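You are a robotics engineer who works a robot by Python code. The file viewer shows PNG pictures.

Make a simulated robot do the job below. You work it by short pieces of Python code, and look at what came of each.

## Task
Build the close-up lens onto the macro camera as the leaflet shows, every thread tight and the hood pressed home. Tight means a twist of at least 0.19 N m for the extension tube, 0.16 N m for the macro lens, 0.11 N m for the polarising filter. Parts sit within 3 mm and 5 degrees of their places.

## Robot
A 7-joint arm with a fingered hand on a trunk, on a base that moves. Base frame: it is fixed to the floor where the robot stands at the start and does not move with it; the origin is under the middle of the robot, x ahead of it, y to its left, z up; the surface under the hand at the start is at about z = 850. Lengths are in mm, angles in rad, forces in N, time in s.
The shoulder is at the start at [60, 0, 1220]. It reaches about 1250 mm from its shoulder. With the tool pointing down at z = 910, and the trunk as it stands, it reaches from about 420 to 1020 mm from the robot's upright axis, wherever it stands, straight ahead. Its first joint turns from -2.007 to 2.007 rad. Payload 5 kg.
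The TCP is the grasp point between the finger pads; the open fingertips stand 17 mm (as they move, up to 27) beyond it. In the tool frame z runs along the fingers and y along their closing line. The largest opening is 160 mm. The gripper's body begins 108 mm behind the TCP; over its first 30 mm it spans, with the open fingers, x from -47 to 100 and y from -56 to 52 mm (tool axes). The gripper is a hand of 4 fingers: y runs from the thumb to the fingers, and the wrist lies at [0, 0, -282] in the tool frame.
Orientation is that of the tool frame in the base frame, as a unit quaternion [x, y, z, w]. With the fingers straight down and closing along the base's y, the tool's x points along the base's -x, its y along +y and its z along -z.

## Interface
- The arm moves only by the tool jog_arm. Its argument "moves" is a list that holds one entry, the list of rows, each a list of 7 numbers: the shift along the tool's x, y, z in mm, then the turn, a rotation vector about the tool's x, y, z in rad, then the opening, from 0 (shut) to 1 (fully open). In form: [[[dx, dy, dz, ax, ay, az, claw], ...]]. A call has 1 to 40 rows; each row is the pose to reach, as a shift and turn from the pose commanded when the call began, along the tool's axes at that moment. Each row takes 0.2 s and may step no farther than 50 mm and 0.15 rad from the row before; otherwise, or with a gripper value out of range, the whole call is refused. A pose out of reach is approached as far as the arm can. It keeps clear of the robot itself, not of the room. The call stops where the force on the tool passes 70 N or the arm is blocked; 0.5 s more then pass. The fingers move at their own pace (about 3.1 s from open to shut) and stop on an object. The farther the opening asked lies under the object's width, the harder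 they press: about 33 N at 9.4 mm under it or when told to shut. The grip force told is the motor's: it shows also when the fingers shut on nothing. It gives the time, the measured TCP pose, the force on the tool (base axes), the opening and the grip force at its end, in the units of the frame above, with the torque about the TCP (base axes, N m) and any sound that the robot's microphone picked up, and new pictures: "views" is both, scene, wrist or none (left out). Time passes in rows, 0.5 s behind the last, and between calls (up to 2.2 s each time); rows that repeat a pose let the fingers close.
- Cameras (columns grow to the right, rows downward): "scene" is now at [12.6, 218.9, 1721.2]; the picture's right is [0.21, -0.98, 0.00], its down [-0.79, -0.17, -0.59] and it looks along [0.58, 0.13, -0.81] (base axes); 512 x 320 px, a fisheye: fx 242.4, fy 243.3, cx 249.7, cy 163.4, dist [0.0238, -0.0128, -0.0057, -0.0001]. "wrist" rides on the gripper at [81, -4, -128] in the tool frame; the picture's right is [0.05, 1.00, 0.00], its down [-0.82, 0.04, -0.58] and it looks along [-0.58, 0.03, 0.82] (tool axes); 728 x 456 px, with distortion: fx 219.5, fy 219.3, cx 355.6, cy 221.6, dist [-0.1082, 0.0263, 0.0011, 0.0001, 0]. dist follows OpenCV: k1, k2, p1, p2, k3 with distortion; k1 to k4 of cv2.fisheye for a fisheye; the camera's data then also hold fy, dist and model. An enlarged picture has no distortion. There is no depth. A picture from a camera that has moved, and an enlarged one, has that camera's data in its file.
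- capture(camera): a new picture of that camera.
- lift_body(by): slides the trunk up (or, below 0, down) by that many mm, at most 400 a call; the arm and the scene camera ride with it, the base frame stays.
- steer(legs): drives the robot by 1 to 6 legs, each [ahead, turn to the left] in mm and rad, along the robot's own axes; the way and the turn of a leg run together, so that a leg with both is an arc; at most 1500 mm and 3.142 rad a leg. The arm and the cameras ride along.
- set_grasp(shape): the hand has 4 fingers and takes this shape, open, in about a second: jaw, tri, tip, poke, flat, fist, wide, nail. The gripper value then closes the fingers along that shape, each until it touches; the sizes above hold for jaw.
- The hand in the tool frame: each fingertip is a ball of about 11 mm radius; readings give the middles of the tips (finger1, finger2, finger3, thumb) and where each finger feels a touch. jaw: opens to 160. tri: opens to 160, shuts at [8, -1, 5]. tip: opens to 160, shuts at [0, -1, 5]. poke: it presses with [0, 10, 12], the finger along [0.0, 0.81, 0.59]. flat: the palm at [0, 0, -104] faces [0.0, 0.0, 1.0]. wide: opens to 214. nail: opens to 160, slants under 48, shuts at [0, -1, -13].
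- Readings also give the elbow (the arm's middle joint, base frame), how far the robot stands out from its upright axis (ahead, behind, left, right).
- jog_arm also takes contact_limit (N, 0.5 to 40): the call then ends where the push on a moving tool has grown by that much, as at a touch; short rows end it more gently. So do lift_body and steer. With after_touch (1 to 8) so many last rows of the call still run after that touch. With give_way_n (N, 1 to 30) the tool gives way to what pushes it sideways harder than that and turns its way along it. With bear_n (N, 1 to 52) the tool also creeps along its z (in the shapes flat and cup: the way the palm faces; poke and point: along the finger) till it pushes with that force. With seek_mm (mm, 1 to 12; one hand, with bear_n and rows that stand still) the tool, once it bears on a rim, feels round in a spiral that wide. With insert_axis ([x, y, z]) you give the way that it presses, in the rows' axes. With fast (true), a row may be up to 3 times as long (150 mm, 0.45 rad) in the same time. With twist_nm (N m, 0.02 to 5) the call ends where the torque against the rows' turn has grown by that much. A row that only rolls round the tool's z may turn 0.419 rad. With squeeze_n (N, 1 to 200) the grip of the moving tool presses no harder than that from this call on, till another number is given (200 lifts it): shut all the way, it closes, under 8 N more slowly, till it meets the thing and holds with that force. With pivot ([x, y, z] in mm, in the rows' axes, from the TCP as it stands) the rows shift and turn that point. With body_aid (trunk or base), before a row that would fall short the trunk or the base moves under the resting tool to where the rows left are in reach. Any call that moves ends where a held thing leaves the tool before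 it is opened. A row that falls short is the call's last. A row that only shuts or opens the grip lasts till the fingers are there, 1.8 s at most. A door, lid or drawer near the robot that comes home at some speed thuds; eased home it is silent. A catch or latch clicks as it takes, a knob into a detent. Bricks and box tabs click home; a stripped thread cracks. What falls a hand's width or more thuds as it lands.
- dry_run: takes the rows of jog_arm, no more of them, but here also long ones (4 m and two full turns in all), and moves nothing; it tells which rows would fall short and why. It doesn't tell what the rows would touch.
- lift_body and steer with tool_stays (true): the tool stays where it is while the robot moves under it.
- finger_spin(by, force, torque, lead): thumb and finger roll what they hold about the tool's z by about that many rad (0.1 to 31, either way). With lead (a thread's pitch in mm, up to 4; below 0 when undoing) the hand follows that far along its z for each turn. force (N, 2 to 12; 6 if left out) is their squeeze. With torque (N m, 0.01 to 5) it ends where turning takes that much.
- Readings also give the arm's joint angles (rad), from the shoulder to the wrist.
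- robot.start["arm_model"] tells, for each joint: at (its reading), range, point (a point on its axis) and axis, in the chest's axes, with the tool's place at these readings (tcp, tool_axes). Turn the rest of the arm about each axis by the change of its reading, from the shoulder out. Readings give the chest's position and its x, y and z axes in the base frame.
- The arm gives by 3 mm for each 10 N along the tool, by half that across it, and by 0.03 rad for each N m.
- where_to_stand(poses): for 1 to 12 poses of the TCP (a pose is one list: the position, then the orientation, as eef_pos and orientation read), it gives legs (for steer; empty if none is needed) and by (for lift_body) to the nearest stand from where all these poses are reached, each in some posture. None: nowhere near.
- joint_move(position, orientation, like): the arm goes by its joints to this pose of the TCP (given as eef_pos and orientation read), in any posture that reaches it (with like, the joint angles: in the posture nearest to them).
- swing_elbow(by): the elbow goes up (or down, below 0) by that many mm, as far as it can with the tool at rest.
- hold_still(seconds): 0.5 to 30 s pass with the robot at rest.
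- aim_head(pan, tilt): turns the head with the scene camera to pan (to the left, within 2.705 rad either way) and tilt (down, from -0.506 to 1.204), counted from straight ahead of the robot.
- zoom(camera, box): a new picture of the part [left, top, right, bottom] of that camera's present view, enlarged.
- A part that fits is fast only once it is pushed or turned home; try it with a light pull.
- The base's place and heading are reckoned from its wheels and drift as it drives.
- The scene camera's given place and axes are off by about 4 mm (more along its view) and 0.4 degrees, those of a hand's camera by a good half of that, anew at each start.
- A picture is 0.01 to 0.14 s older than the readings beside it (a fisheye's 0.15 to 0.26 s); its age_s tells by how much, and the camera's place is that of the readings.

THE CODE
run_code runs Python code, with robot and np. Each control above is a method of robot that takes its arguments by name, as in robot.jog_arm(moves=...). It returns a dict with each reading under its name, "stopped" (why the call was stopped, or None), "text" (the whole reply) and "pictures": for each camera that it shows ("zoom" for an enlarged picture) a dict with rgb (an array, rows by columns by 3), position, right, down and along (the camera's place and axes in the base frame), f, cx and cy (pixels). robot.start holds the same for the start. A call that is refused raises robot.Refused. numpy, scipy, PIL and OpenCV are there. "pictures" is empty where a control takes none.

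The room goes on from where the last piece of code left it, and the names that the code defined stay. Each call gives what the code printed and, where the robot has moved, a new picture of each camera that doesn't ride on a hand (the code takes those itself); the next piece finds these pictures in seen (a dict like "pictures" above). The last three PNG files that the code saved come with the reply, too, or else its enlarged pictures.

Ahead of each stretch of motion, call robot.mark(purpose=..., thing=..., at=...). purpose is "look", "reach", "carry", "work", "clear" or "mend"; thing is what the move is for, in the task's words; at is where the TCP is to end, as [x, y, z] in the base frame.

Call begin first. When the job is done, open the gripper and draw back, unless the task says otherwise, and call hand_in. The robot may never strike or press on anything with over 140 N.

Request:
begin()

```text
The code runs in /workdir/runs/start0.
t: 0.0
eef_pos: [711.4, -87.6, 1117.3]
orientation: [0.0, 1.0, 0.0, 0.0]
ft_force: [-0.1, -0.2, -0.2]
moment: [0.0, 0.0, 0.0]
width: 159.8
gripper_force: 0.1
shape: jaw
fingertips: [[30.0, 89.6, 7.4], [0.1, 90.2, 7.0], [-30.6, 89.4, 7.1], [-0.5, -92.2, 4.3]]
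joint angles: [0.419, 0.496, 0.374, 1.754, -0.216, 0.932, -1.527]
elbow: [318.0, -97.0, 1642.5]
trunk travel left (down, up): [-575.0, 415.0]
robot x, y, heading: [-0.0, 0.9, -0.002]
stands out: [765.0, 310.0, 350.0, 350.0]
chest position: [0.1, 0.5, 1220.3]
chest axes: [[1.0, 0.0, -0.0001], [0.0, 1.0, 0.0], [0.0001, 0.0, 1.0]]
head pan, tilt: [0.213, 0.937]
at 0 s; pictures: scene
```

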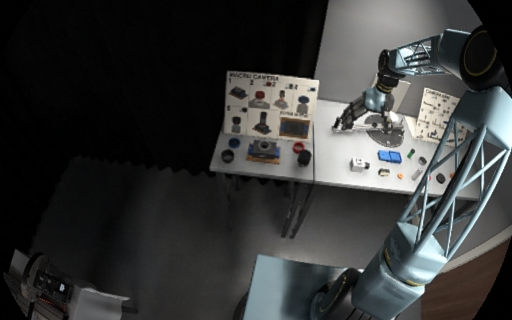

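```python
from PIL import Image
import json
print(robot.start.keys())
print(robot.start["arm_model"])
def save(p,name):
    Image.fromarray(np.asarray(p['rgb']).astype(np.uint8)).save(name)
r=robot.zoom(camera="scene",box=[215,60,325,145])
print(r['text'])
p=r['pictures']['zoom']; print({k:v for k,v in p.items() if k!='rgb'}, p['rgb'].shape)
save(p,'a.png')
r=robot.zoom(camera="scene",box=[210,115,320,185])
save(r['pictures']['zoom'],'b.png')
r=robot.capture(camera="wrist")
print(r['text'])
save(r['pictures']['wrist'],'c.png')
```

```text
dict_keys(['stopped', 'text', 't', 'eef_pos', 'orientation', 'ft_force', 'moment', 'width', 'gripper_force', 'shape', 'fingertips', 'joint angles', 'elbow', 'trunk travel left (down, up)', 'robot x, y, heading', 'stands out', 'chest position', 'chest axes', 'head pan, tilt', 'pictures', 'arm_model'])
{'at': [0.41888, 0.49585, 0.37315, 1.7544, -0.2166, 0.93183, -1.52769], 'range': [[-1.95477, 1.95477], [-0.31416, 2.70526], [-2.56563, 2.56563], [0.03491, 2.56563], [-2.86234, 2.86234], [-2.00713, 2.00713], [-3.00197, 3.00197]], 'point': [[59.9, 0.0, -99.9], [59.9, 0.0, 0.1], [125.0, -29.0, 131.8], [315.5, -96.6, 420.1], [459.3, -99.7, 366.0], [710.7, -88.6, 179.2], [710.7, -88.6, 109.2]], 'axis': [[0.0001, 0.0, -1.0], [0.4067, 0.9135, 0.0], [0.4345, -0.1935, 0.8796], [0.0858, 0.9811, 0.1734], [0.8021, 0.0352, -0.5961], [-0.0432, 0.9991, 0.0009], [0.0004, 0.0009, -1.0]], 'slides': [False, False, False, False, False, False, False], 'tcp': [710.8, -88.4, -102.5], 'tool_axes': [[-1.0, -0.0001, -0.0004], [-0.0001, 1.0, 0.0009], [0.0004, 0.0009, -1.0]]}
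4.28 times; it has an f, cx and cy of its own
{'position': array([  12.6,  218.9, 1721.2]), 'right': array([ 0.2114, -0.9774,  0.    ]), 'down': array([-0.7879, -0.1704, -0.5917]), 'along': array([ 0.5784,  0.1251, -0.8061]), 'f': 1038.0, 'cx': 158.4, 'cy': 537.2, 'age_s': 0.172} (512, 512, 3)
taken
at 0 s; pictures: a.png, b.png, c.png
```

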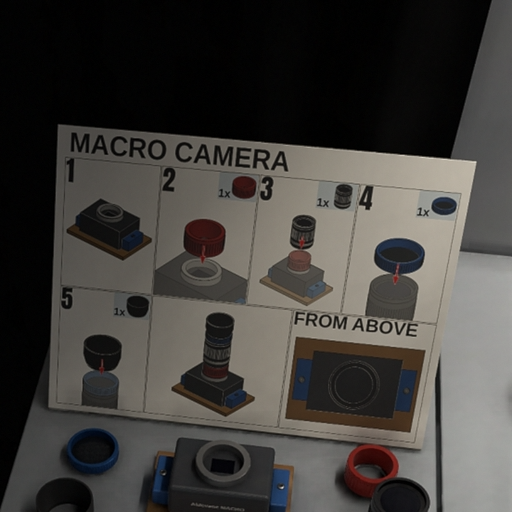

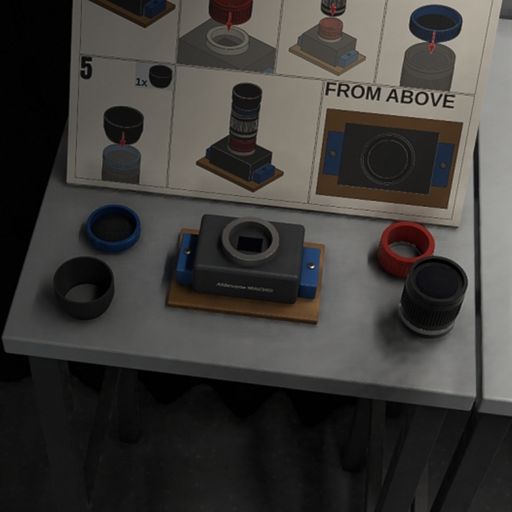

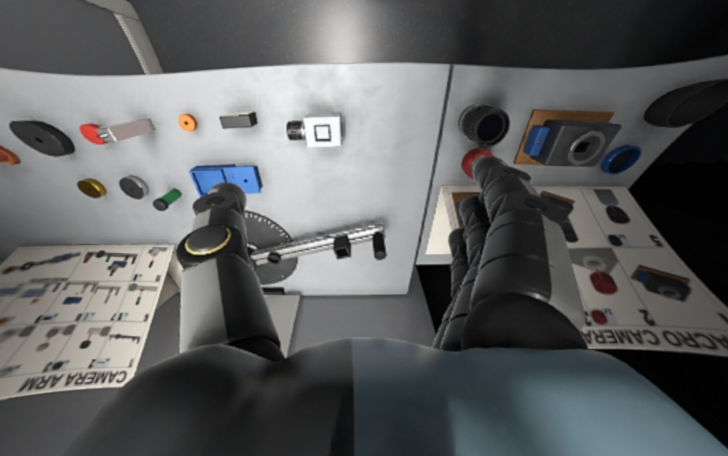

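```python
def up(p,name,s=2):
    im=Image.fromarray(np.asarray(p['rgb']).astype(np.uint8))
    im.resize((im.width*s,im.height*s),Image.LANCZOS).save(name)
r=robot.zoom(camera="scene",box=[222,72,275,125]); up(r['pictures']['zoom'],'a.png'); print(r['text'])
r=robot.zoom(camera="scene",box=[268,75,320,127]); up(r['pictures']['zoom'],'b.png')
r=robot.zoom(camera="scene",box=[222,98,275,150]); up(r['pictures']['zoom'],'c.png')
```

```text
7.88 times; it has an f, cx and cy of its own
at 0 s; pictures: a.png, b.png, c.png
```

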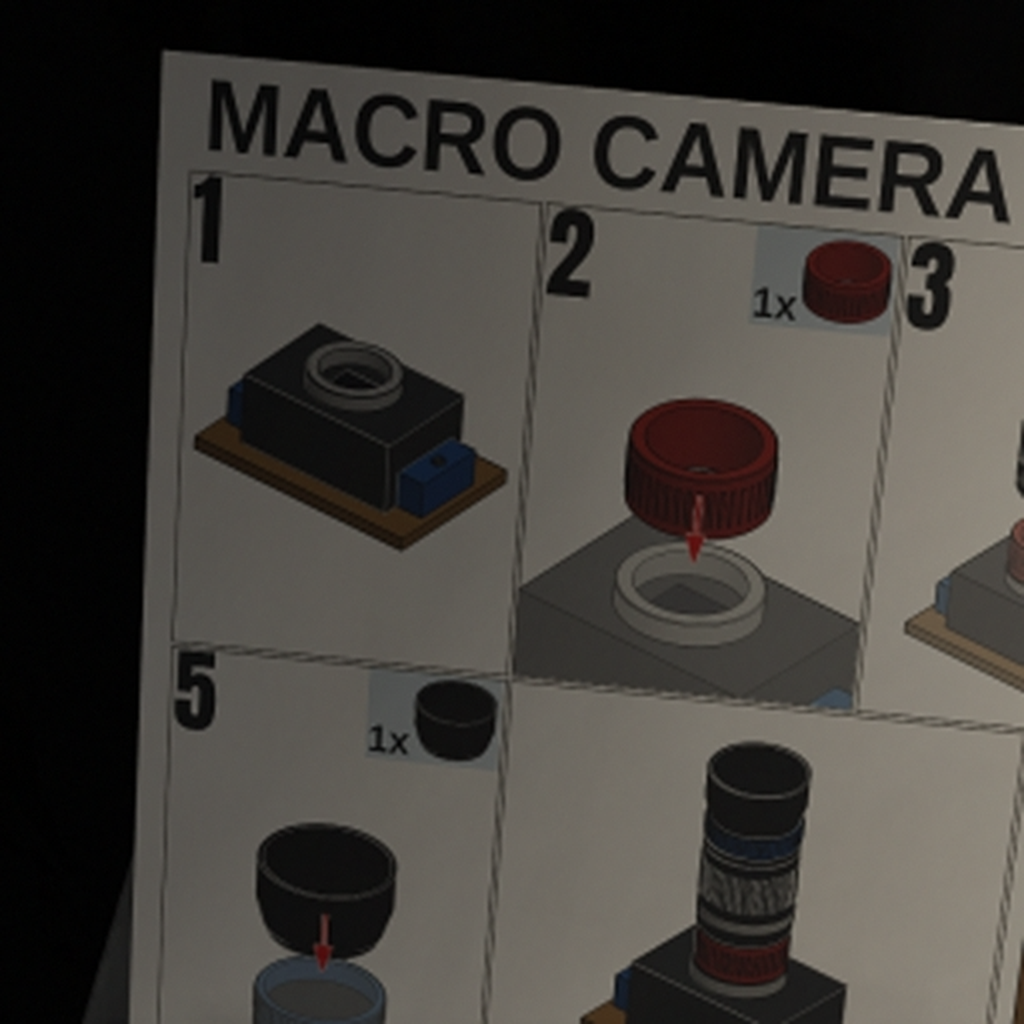

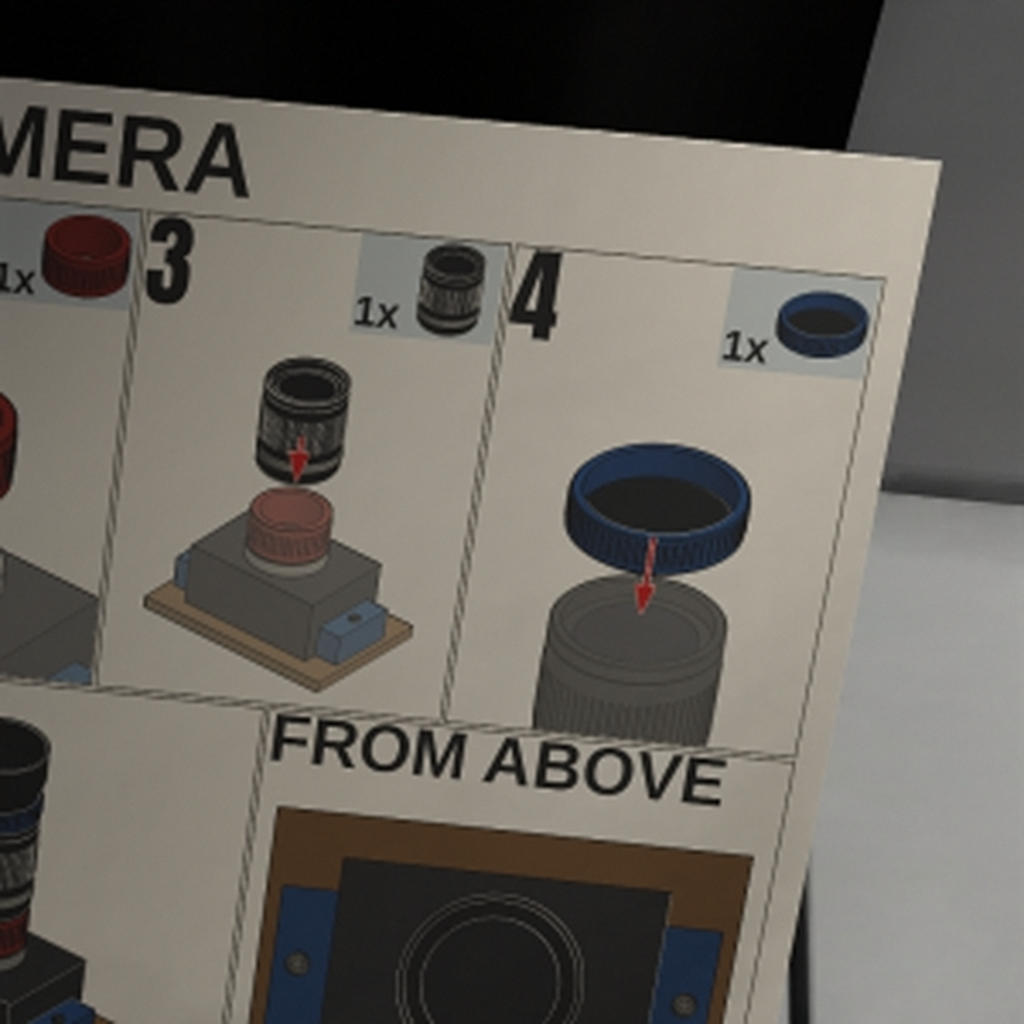

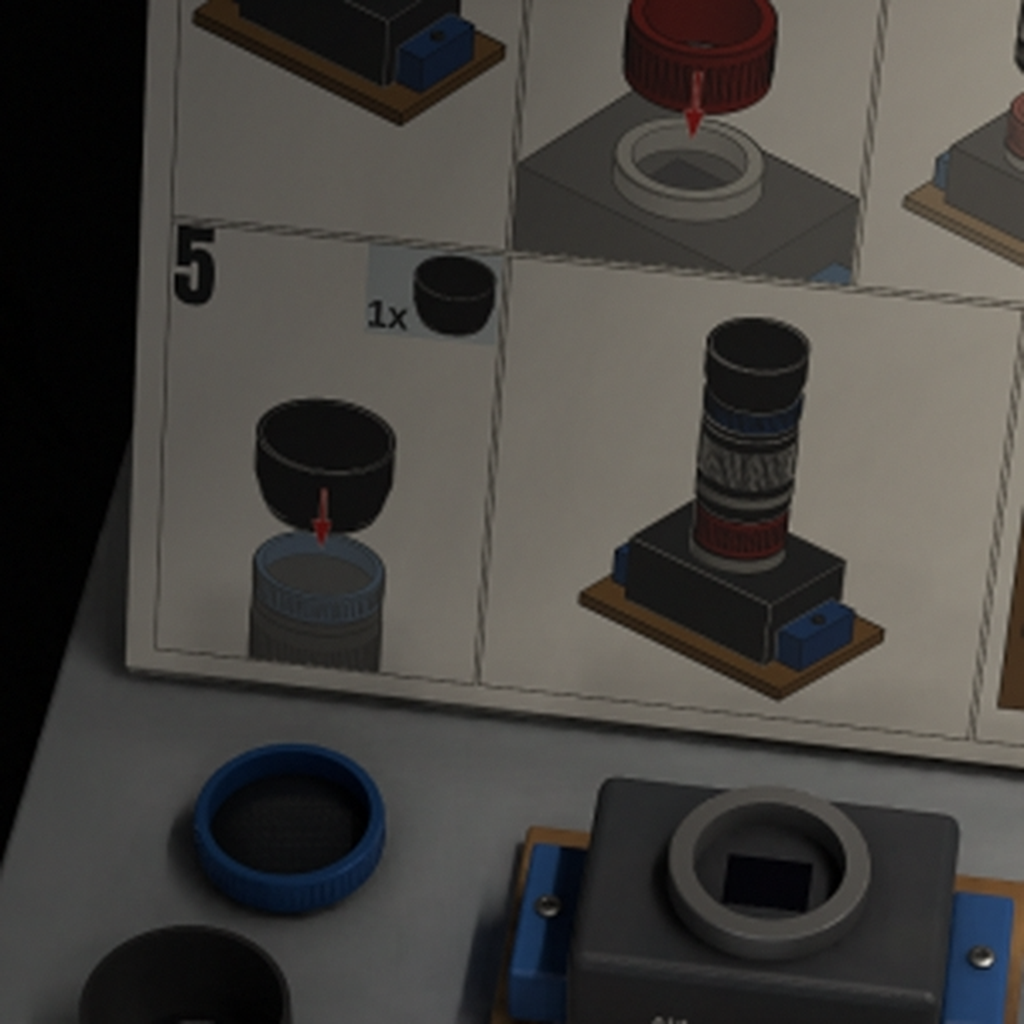

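```python
Z={}
r=robot.zoom(camera="scene",box=[280,128,324,172]); Z['sR']=r['pictures']['zoom']; up(Z['sR'],'a.png'); print(r['text'])
r=robot.zoom(camera="scene",box=[242,126,286,170]); Z['sM']=r['pictures']['zoom']; up(Z['sM'],'b.png')
r=robot.zoom(camera="scene",box=[210,128,254,172]); Z['sL']=r['pictures']['zoom']; up(Z['sL'],'c.png')
for k in Z: print(k,{a:b for a,b in Z[k].items() if a!='rgb'})
```

```text
7.88 times; it has an f, cx and cy of its own
sR {'position': array([  12.6,  218.9, 1721.2]), 'right': array([ 0.2114, -0.9774,  0.    ]), 'down': array([-0.7879, -0.1704, -0.5917]), 'along': array([ 0.5784,  0.1251, -0.8061]), 'f': 1910.0, 'cx': -167.6, 'cy': 364.9, 'age_s': 0.172}
sM {'position': array([  12.6,  218.9, 1721.2]), 'right': array([ 0.2114, -0.9774,  0.    ]), 'down': array([-0.7879, -0.1704, -0.5917]), 'along': array([ 0.5784,  0.1251, -0.8061]), 'f': 1910.0, 'cx': 141.6, 'cy': 378.7, 'age_s': 0.172}
sL {'position': array([  12.6,  218.9, 1721.2]), 'right': array([ 0.2114, -0.9774,  0.    ]), 'down': array([-0.7879, -0.1704, -0.5917]), 'along': array([ 0.5784,  0.1251, -0.8061]), 'f': 1910.0, 'cx': 397.6, 'cy': 362.3, 'age_s': 0.172}
at 0 s; pictures: a.png, b.png, c.png
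```

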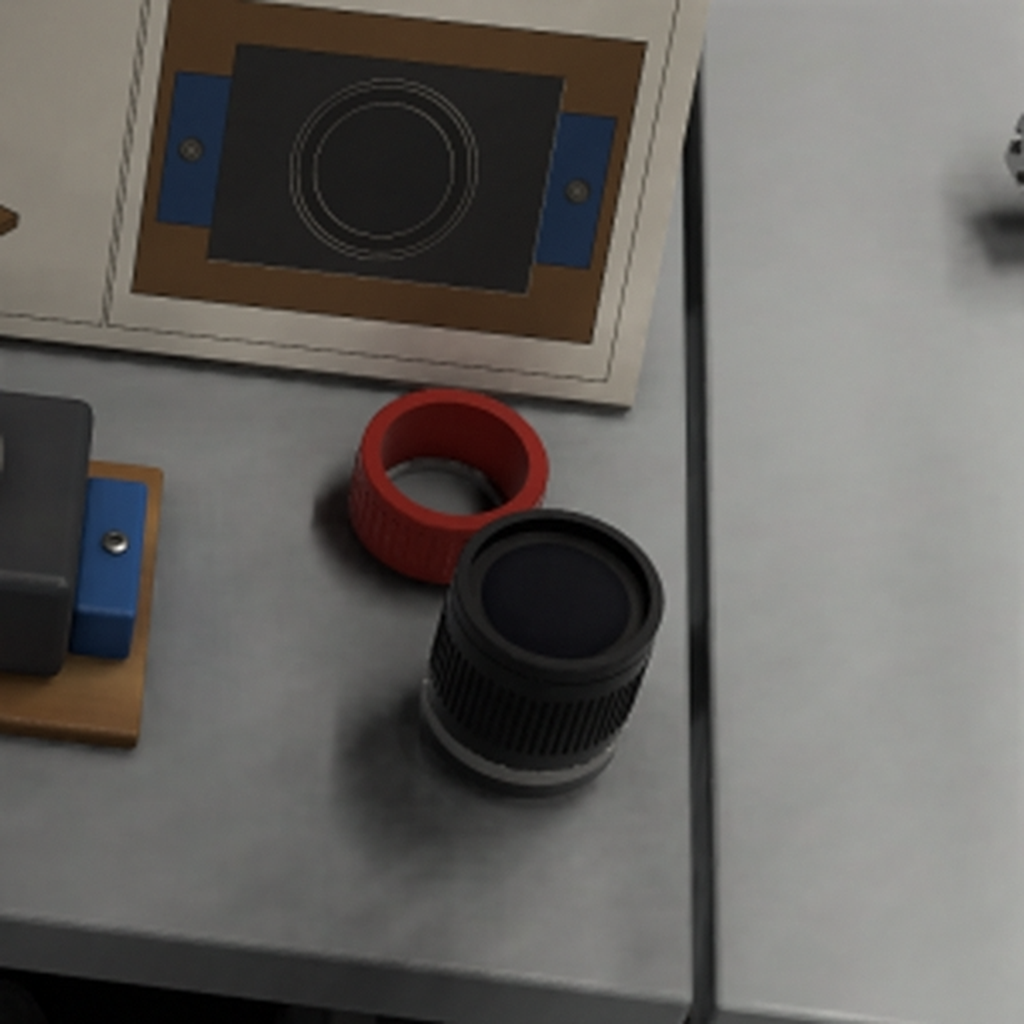

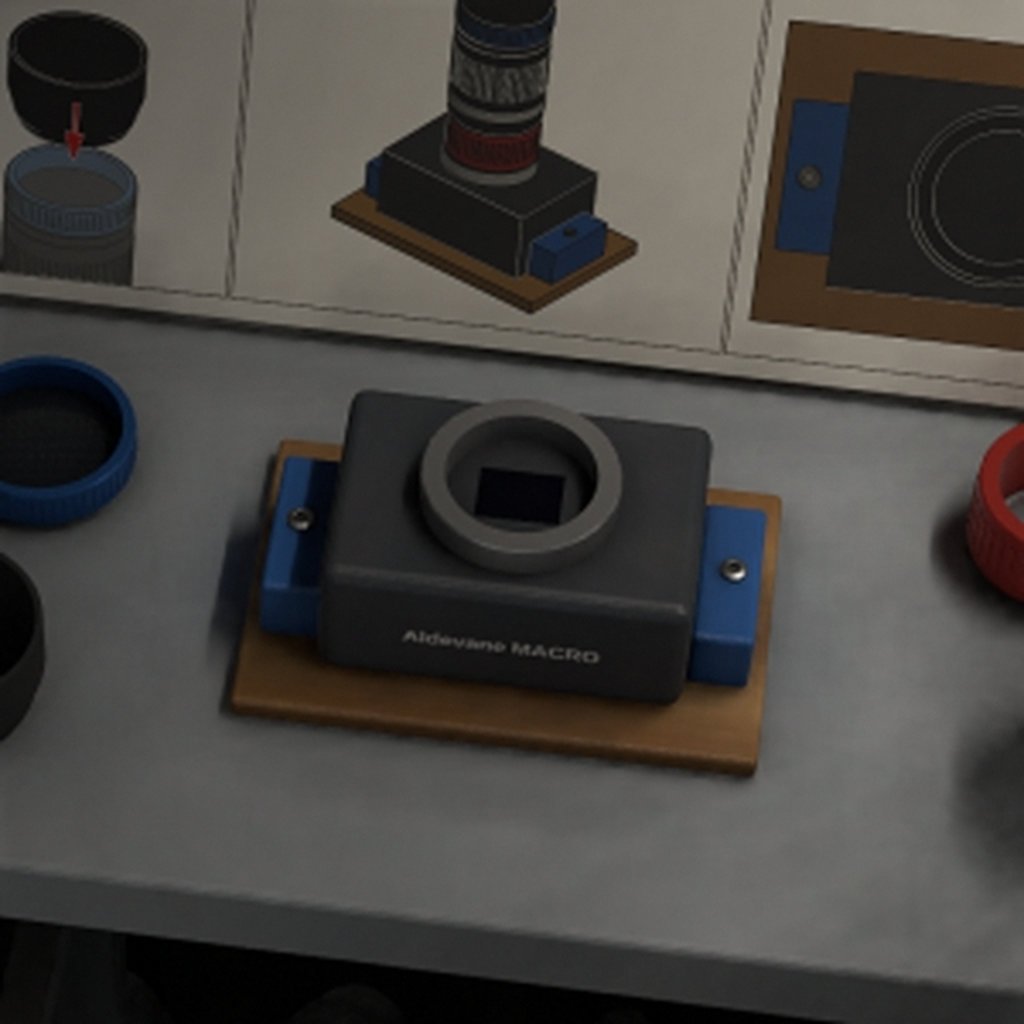

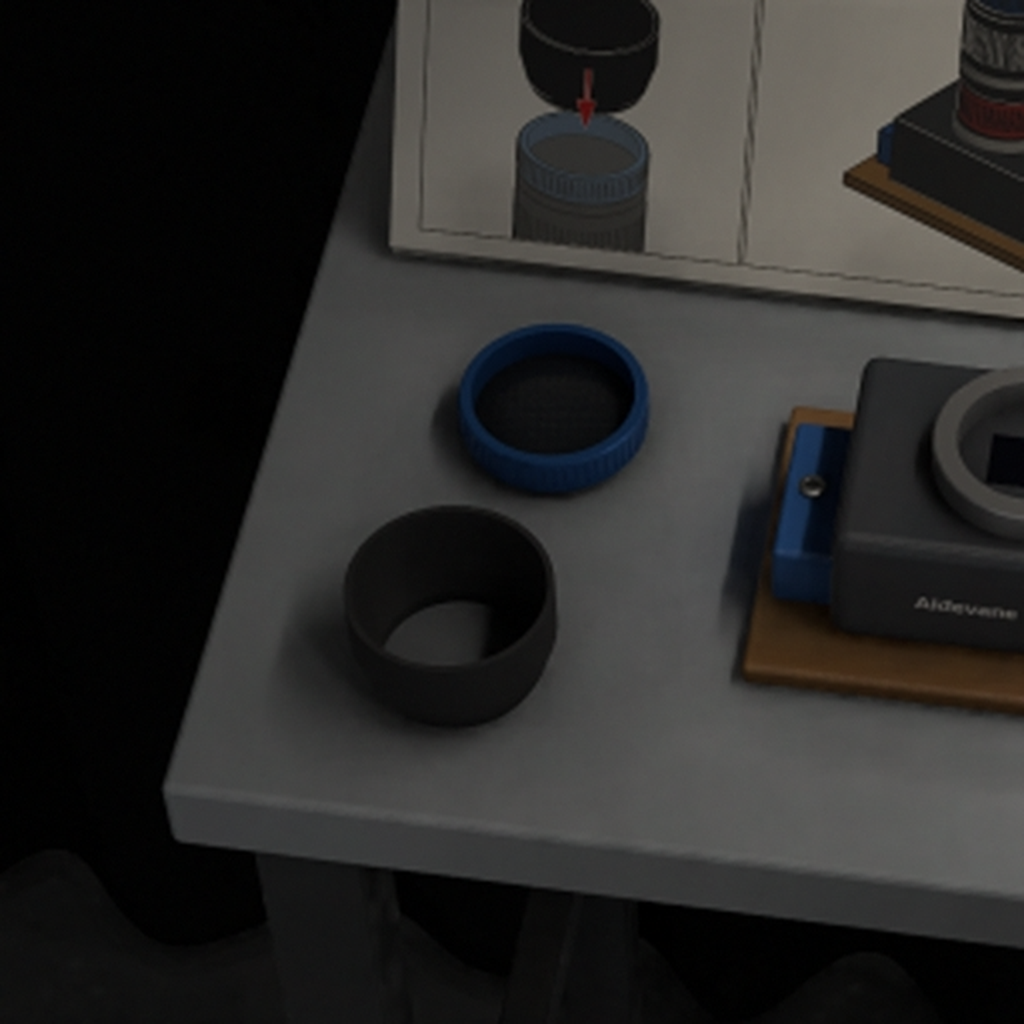

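```python
r=robot.zoom(camera="wrist",box=[440,90,540,190]); Z['wR']=r['pictures']['zoom']; up(Z['wR'],'a.png'); print(r['text'])
r=robot.zoom(camera="wrist",box=[510,85,650,195]); Z['wM']=r['pictures']['zoom']; up(Z['wM'],'b.png'); print(r['text'])
r=robot.zoom(camera="wrist",box=[590,65,728,195]); Z['wL']=r['pictures']['zoom']; up(Z['wL'],'c.png'); print(r['text'])
for k in Z: print(k,{a:b for a,b in Z[k].items() if a!='rgb'},Z[k]['rgb'].shape)
```

```text
3.97 times; it has an f, cx and cy of its own
3.60 times; it has an f, cx and cy of its own
3.07 times; it has an f, cx and cy of its own
sR {'position': array([  12.6,  218.9, 1721.2]), 'right': array([ 0.2114, -0.9774,  0.    ]), 'down': array([-0.7879, -0.1704, -0.5917]), 'along': array([ 0.5784,  0.1251, -0.8061]), 'f': 1910.0, 'cx': -167.6, 'cy': 364.9, 'age_s': 0.172} (512, 512, 3)
sM {'position': array([  12.6,  218.9, 1721.2]), 'right': array([ 0.2114, -0.9774,  0.    ]), 'down': array([-0.7879, -0.1704, -0.5917]), 'along': array([ 0.5784,  0.1251, -0.8061]), 'f': 1910.0, 'cx': 141.6, 'cy': 378.7, 'age_s': 0.172} (512, 512, 3)
sL {'position': array([  12.6,  218.9, 1721.2]), 'right': array([ 0.2114, -0.9774,  0.    ]), 'down': array([-0.7879, -0.1704, -0.5917]), 'along': array([ 0.5784,  0.1251, -0.8061]), 'f': 1910.0, 'cx': 397.6, 'cy': 362.3, 'age_s': 0.172} (512, 512, 3)
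wR {'position': array([ 630. ,  -91.9, 1245.1]), 'right': array([-0.0512,  0.9987,  0.001 ]), 'down': array([0.8149, 0.0412, 0.5783]), 'along': array([ 0.5775,  0.0303, -0.8158]), 'f': 871.4, 'cx': -212.7, 'cy': 581.3, 'age_s': 0.033} (453, 728, 3)
wM {'position': array([ 630. ,  -91.9, 1245.1]), 'right': array([-0.0512,  0.9987,  0.001 ]), 'down': array([0.8149, 0.0412, 0.5783]), 'along': array([ 0.5775,  0.0303, -0.8158]), 'f': 790.0, 'cx': -524.6, 'cy': 555.3, 'age_s': 0.033} (453, 728, 3)
wL {'position': array([ 630. ,  -91.9, 1245.1]), 'right': array([-0.0512,  0.9987,  0.001 ]), 'down': array([0.8149, 0.0412, 0.5783]), 'along': array([ 0.5775,  0.0303, -0.8158]), 'f': 673.5, 'cx': -649.5, 'cy': 543.8, 'age_s': 0.033} (453, 728, 3)
at 0 s; pictures: a.png, b.png, c.png
```

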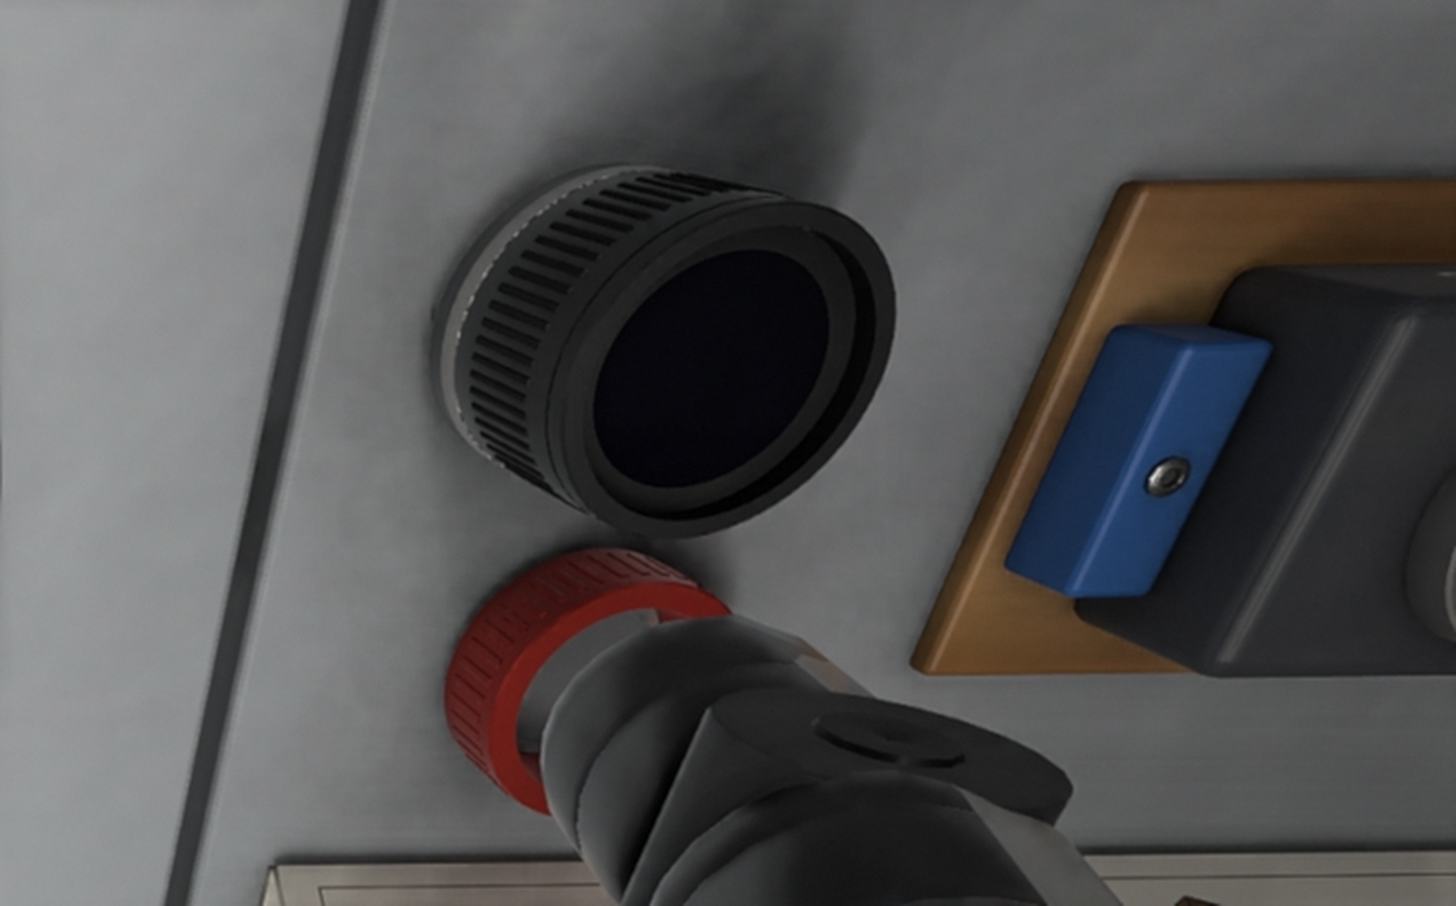

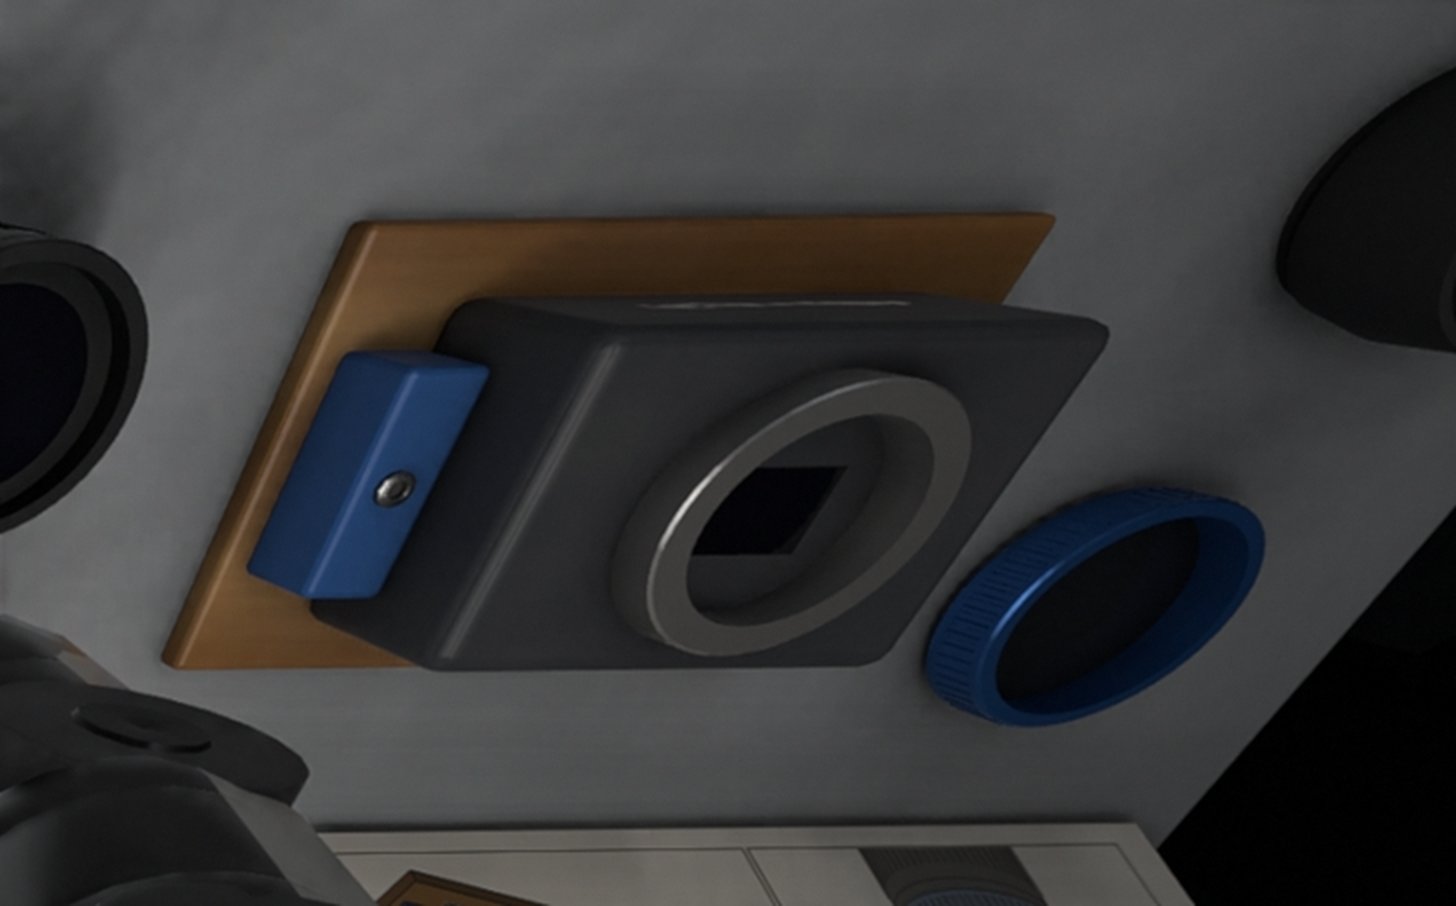

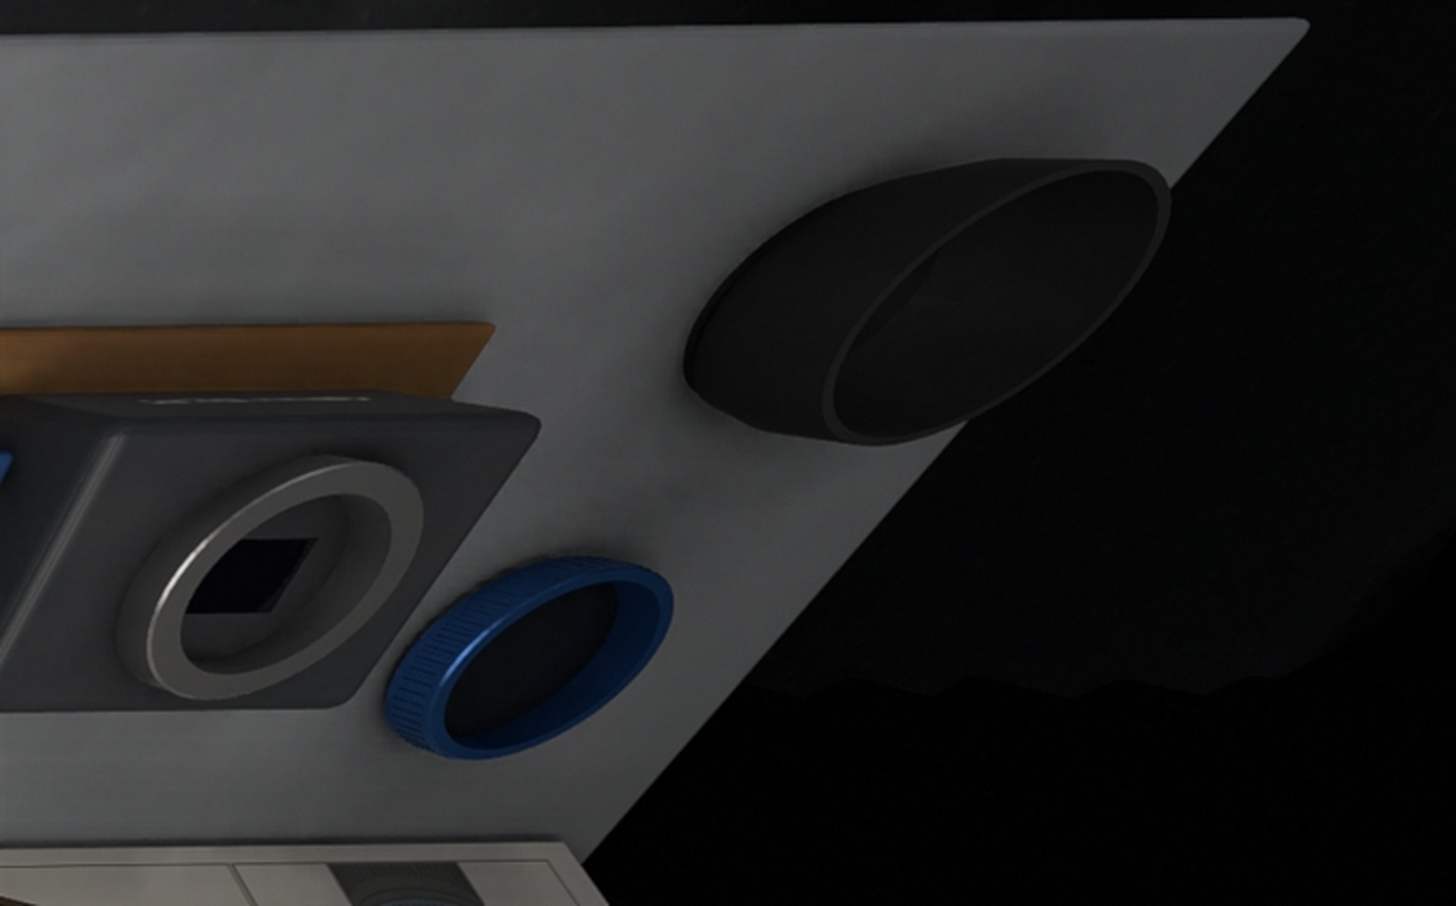

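```python
from scipy.optimize import least_squares
from scipy.spatial.transform import Rotation as Rot
import cv2
np.set_printoptions(precision=2,suppress=True,linewidth=160)
def ray(p,U,V,s=2):
    u=(U+.5)/s-.5; v=(V+.5)/s-.5
    d=p['along']+p['right']*(u-p['cx'])/p['f']+p['down']*(v-p['cy'])/p['f']
    return np.array(p['position'],float),d/np.linalg.norm(d)
def proj(p,X,s=2):
    d=np.asarray(X,float)-p['position']
    z=d@p['along']
    u=p['cx']+p['f']*(d@p['right'])/z; v=p['cy']+p['f']*(d@p['down'])/z
    return np.stack([(u+.5)*s-.5,(v+.5)*s-.5],-1)
def tri(rays):
    A=np.zeros((3,3));b=np.zeros(3)
    for o,d in rays:
        M=np.eye(3)-np.outer(d,d);A+=M;b+=M@o
    X=np.linalg.solve(A,b)
    return X,[round(float(np.linalg.norm(np.cross(X-o,d))),2) for o,d in rays]
def onz(p,U,V,z,s=2):
    o,d=ray(p,U,V,s); return o+d*(z-o[2])/d[2]
for n,a,b in [('screwR',('sM',734,570),('wM',395,489)),('boardNR',('sM',756,763),('wM',364,224)),('boardFR',('sM',779,497),('wM',178,665)),('boardNL',('sM',233,706),('wM',1055,215)),
  ('tableNL',('sL',166,790),('wL',1308,22)),('leafL',('sL',391,247),('wL',562,843)),('leafR',('sR',630,404),('wR',275,866)),('sensorFR',('sM',564,475),('wM',690,555))]:
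    print(n,tri([ray(Z[a[0]],*a[1:]),ray(Z[b[0]],*b[1:])]))
def fitc(obs,x0):
    def f(x):
        e=[]
        for k,pts in obs:
            for U,V in pts:
                P=onz(Z[k],U,V,x[2]); e.append(np.hypot(*(P[:2]-x[:2]))-x[3])
        return e
    r=least_squares(f,x0); return r.x,np.round(np.std(r.fun),2)
print('mount out',fitc([('sM',[(420,478),(521,400),(622,484),(520,555)]),('wM',[(650,590),(720,656),(972,440),(890,376),(700,490),(880,578)])],[700,300,900,30]))
print('mount in',fitc([('sM',[(444,478),(521,418),(598,482),(520,536)]),('wM',[(686,580),(735,626),(935,455),(875,414)])],[700,300,900,25]))
print('lens out',fitc([('sR',[(455,580),(555,509),(662,595),(560,672)]),('wR',[(564,430),(680,538),(896,310),(790,201)])],[700,100,920,30]))
print('glass',fitc([('sR',[(483,597),(555,543),(630,602),(557,657)]),('wR',[(594,410),(672,488),(829,325),(755,250)])],[700,100,920,30]))
print('filter out',fitc([('sL',[(461,395),(553,324),(648,398),(553,466)]),('wL',[(428,715),(480,759),(673,605),(615,563)])],[700,400,870,30]))
print('filter in',fitc([('sL',[(473,395),(553,333),(636,396),(553,455)]),('wL',[(445,712),(490,748),(659,608),(610,580)])],[700,400,870,30]))
print('hood out',fitc([('sL',[(345,590),(452,505),(556,592),(450,674)]),('wL',[(823,400),(875,445),(1171,205),(1115,160)])],[700,400,890,30]))
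print('tube out',fitc([('sR',[(362,455),(452,389),(549,470),(450,530)]),('wR',[(489,735),(655,582),(540,640)])],[700,100,880,30]))
print('tube in',fitc([('sR',[(383,455),(452,403),(529,464),(455,516)]),('wR',[(517,725),(645,608),(560,650)])],[700,100,880,30]))
```

```text
screwR (array([706.17, 237.29, 877.92]), [2.89, 2.89])
boardNR (array([658.03, 221.14, 853.22]), [3.65, 3.65])
boardFR (array([755.85, 228.69, 853.93]), [3.31, 3.31])
boardNL (array([647.97, 370.26, 852.57]), [2.54, 2.54])
tableNL (array([579.28, 521.46, 843.79]), [3.11, 3.11])
leafL (array([787.04, 514.53, 850.33]), [3.37, 3.37])
leafR (array([813.58,  93.87, 850.95]), [3.62, 3.62])
sensorFR (array([711.64, 288.65, 900.31]), [2.82, 2.82])
mount out (array([702.61, 298.91, 907.15,  27.85]), np.float64(2.54))
mount in (array([702.53, 299.7 , 909.25,  21.7 ]), np.float64(1.85))
lens out (array([686.57, 117.37, 914.42,  27.81]), np.float64(1.89))
glass (array([686.67, 116.9 , 909.95,  19.89]), np.float64(1.9))
filter out (array([730.59, 446.84, 861.44,  28.3 ]), np.float64(3.06))
filter in (array([730.47, 446.8 , 862.41,  24.59]), np.float64(2.75))
hood out (array([639.1 , 452.6 , 881.71,  29.8 ]), np.float64(2.1))
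tube out (array([760.04, 145.64, 877.09,  28.17]), np.float64(1.93))
tube in (array([759.71, 145.44, 877.27,  22.56]), np.float64(1.99))
at 0 s; pictures: none, as the robot has not moved
```

```python
r=robot.zoom(camera="scene",box=[215,60,325,145]); Z['sLeaf']=r['pictures']['zoom']
for bot,px in [((787,514.5,850),(58,125)),((813.6,93.9,850),(477,161))]:
    o,d=ray(Z['sLeaf'],*px,s=1)
    e=np.array([26.6,-420.6,0]);e/=np.linalg.norm(e)
    for h in (1050,1100,1130,1150):
        P=o+d*(h-o[2])/d[2]; print(h,P,round((P-bot)@e,1),round(np.linalg.norm(P-bot),1))
print({k:v for k,v in robot.start.items() if k not in('pictures','text','arm_model')})
from scipy.interpolate import CubicSpline, PchipInterpolator
R0=Rot.from_quat([0,1,0,0])
def Ryaw(a): return Rot.from_rotvec([0,0,a])*R0     # a: counter-clockwise seen from above
S={'r':robot.start,'p':np.array(robot.start['eef_pos'],float),'R':R0,'yaw':0.0,'g':1.0}
def show(r):
    print('\n'.join(l for l in r['text'].split('\n') if not l.startswith(('chest','stands','trunk','robot x','head','elbow'))))
def rows_for(way,yaw1,g1,n,gfrac=1.0,yfrac=(0,1)):
    P=np.array([S['p']]+[np.array(w,float) for w in way])
    L=np.r_[0,np.cumsum(np.linalg.norm(np.diff(P,axis=0),axis=1)+1e-6)]
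    sp=PchipInterpolator(L/L[-1],P)
    rows=[]
    for i in range(1,n+1):
        t=i/n; s=0.4*t+0.6*(3*t*t-2*t**3)
        ty=np.clip((t-yfrac[0])/(yfrac[1]-yfrac[0]),0,1); sy=0.7*ty+0.3*(3*ty*ty-2*ty**3)
        p=sp(s); R=Ryaw(S['yaw']+(yaw1-S['yaw'])*sy)
        g=S['g']+(g1-S['g'])*min(1,t/gfrac)
        rows.append([*S['R'].inv().apply(p-S['p']),*(S['R'].inv()*R).as_rotvec(),float(g)])
    return [[float(v) for v in r] for r in rows]
def go(way,yaw1,g1,n,gfrac=1.0,yfrac=(0,1),**kw):
    rows=rows_for(way,yaw1,g1,n,gfrac,yfrac)
    r=robot.jog_arm(moves=[rows],**kw); S['r']=r
    S['g']=g1
    if r['stopped'] is None: S['p']=np.array(way[-1],float); S['yaw']=yaw1; S['R']=Ryaw(yaw1)
    else: print('STOPPED',r['stopped'])
    return r
d=robot.dry_run(moves=[rows_for([(745,70,1060),(760,145,975)],0.21,0.53,10)]); print(d['text'])
```

```text
1050 [1036.02  556.55 1050.  ] -26.2 322.1
1100 [ 959.78  531.39 1100.  ] -6.0 304.4
1130 [ 914.04  516.3  1130.  ] 6.2 307.5
1150 [ 883.54  506.24 1150.  ] 14.3 315.3
1050 [1066.33   90.55 1050.  ] 19.3 322.3
1100 [ 987.83  100.11 1100.  ] 4.8 304.8
1130 [ 940.73  105.84 1130.  ] -3.9 307.7
1150 [ 909.34  109.67 1150.  ] -9.7 315.3
{'stopped': None, 't': 0.0, 'eef_pos': [711.4, -87.6, 1117.3], 'orientation': [0.0, 1.0, 0.0, 0.0], 'ft_force': [-0.1, -0.2, -0.2], 'moment': [0.0, 0.0, 0.0], 'width': 159.8, 'gripper_force': 0.1, 'shape': 'jaw', 'fingertips': [[30.0, 89.6, 7.4], [0.1, 90.2, 7.0], [-30.6, 89.4, 7.1], [-0.5, -92.2, 4.3]], 'joint angles': [0.419, 0.496, 0.374, 1.754, -0.216, 0.932, -1.527], 'elbow': [318.0, -97.0, 1642.5], 'trunk travel left (down, up)': [-575.0, 415.0], 'robot x, y, heading': [-0.0, 0.9, -0.002], 'stands out': [765.0, 310.0, 350.0, 350.0], 'chest position': [0.1, 0.5, 1220.3], 'chest axes': [[1.0, 0.0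, -0.0001], [0.0, 1.0, 0.0], [0.0001, 0.0, 1.0]], 'head pan, tilt': [0.213, 0.937]}
every row is in reach
fingertips at the last pose, as now bent (base frame): [[711.0, 226.0, 968.0], [741.0, 232.0, 968.0], [770.0, 239.0, 968.0], [779.0, 54.0, 971.0]]
at 0 s; pictures: scene, 014_zoom.png
```

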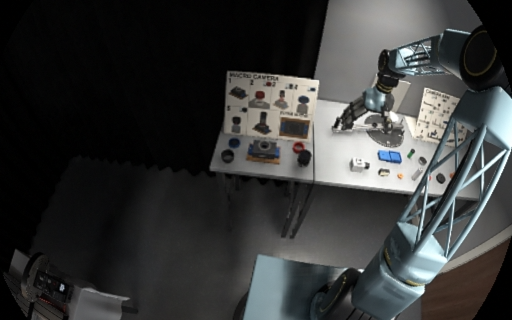

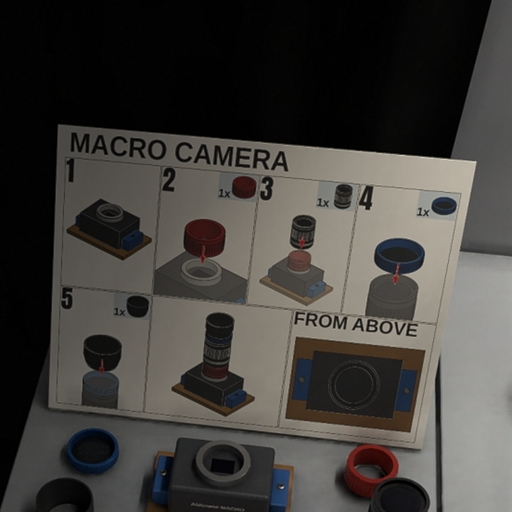

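```python
robot.mark(purpose="reach",thing="extension tube",at=[760,145,875])
r=go([(745,70,1060),(760,145,975)],0.21,0.53,10); show(r)
W={}
r1=robot.capture(camera="wrist"); W['h1']=r1['pictures']['wrist']; up(W['h1'],'a.png')
print({a:b for a,b in W['h1'].items() if a!='rgb'})
```

```text
t: 2.5
eef_pos: [760.3, 144.7, 976.6]
orientation: [-0.103, 0.995, -0.001, 0.0]
ft_force: [-0.4, -1.0, -0.7]
moment: [0.0, 0.0, 0.02]
width: 92.2
gripper_force: 0.0
shape: jaw
fingertips: [[30.2, 55.5, 6.2], [0.1, 54.6, 5.8], [-30.8, 54.4, 6.3], [0.0, -56.1, 4.7]]
joint angles: [0.054, 0.766, 0.37, 1.649, -0.363, 0.796, -1.302]
joints allow a turn about the tool's z of: [5.236, -2.094]
{'position': array([ 681.4,  122.9, 1105.3]), 'right': array([-0.26,  0.97, -0.  ]), 'down': array([0.79, 0.21, 0.58]), 'along': array([ 0.56,  0.15, -0.82]), 'f': 219.5, 'cx': 355.6, 'cy': 221.6, 'fy': 219.3, 'dist': array([-0.11,  0.03,  0.  ,  0.  ,  0.  ]), 'model': 'radial', 'age_s': 0.033}
at 3 s; pictures: scene, a.png
```

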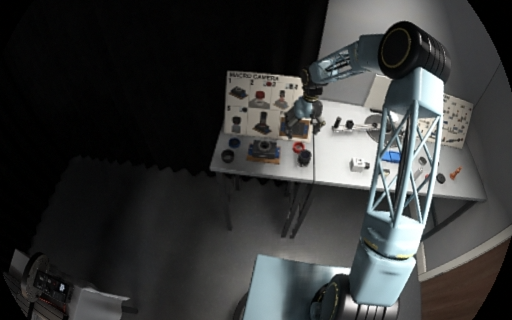

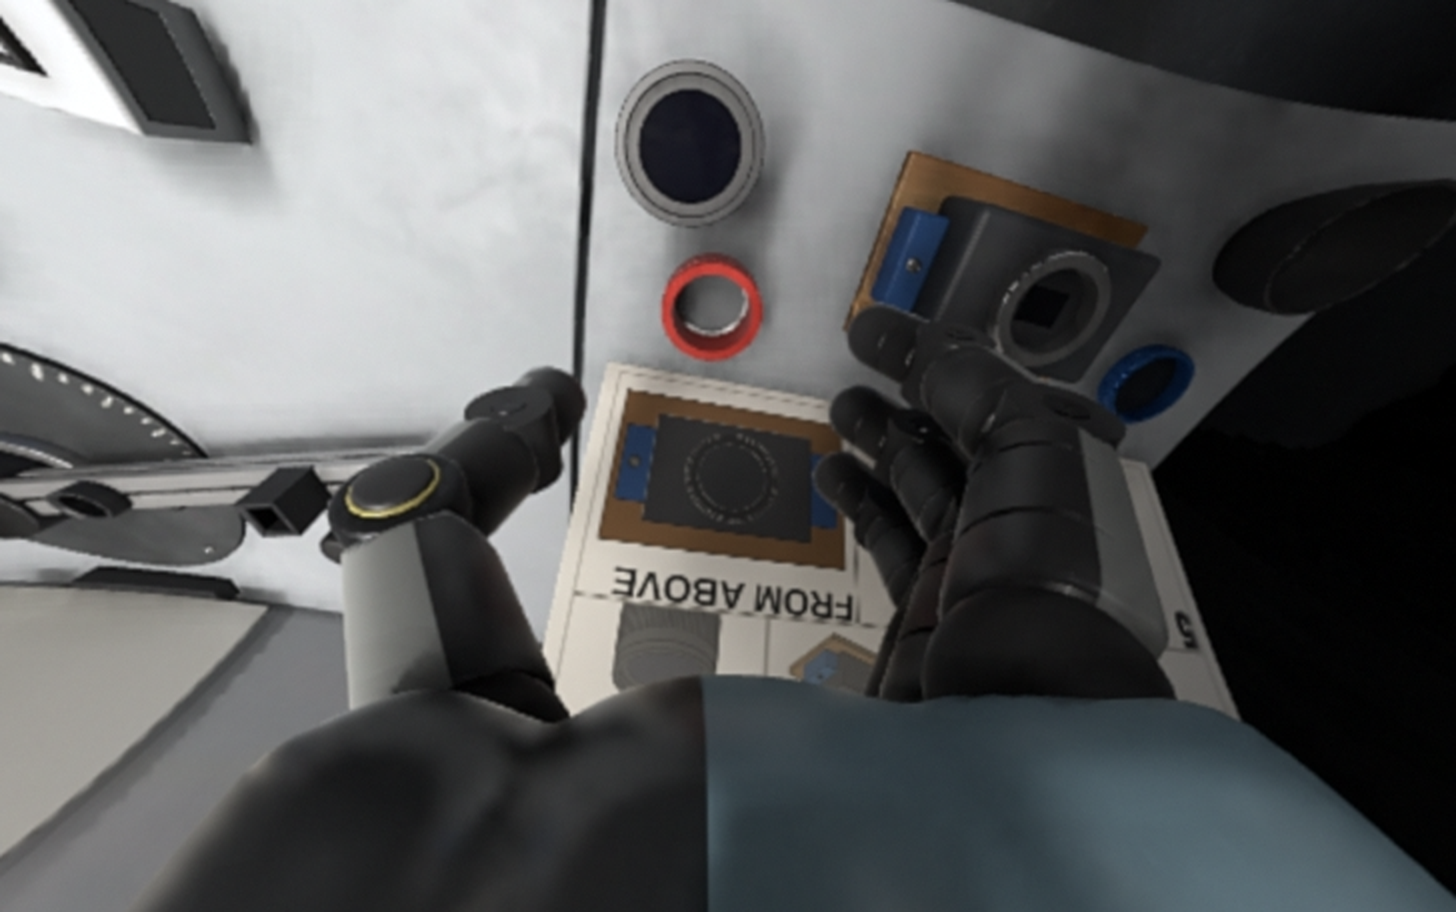

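```python
def zm(key,cam,box,fn=None):
    r=robot.zoom(camera=cam,box=box); Z[key]=r['pictures']['zoom']; Z[key]['read']=S['r']
    if fn: up(Z[key],fn)
    print(key,r['text'],Z[key]['position'],Z[key]['f'])
zm('h1T','wrist',[316,120,396,190],'a.png')
zm('h1Le','wrist',[295,22,395,120],'b.png')
zm('h1M','wrist',[420,70,610,215],'c.png')
r=robot.hold_still(seconds=0.5) if False else None
```

```text
h1T 6.22 times; it has an f, cx and cy of its own [ 681.4  122.9 1105.3] 1364.4
h1Le 3.93 times; it has an f, cx and cy of its own [ 681.4  122.9 1105.3] 862.7
h1M 2.75 times; it has an f, cx and cy of its own [ 681.4  122.9 1105.3] 604.5
at 3 s; pictures: a.png, b.png, c.png
```

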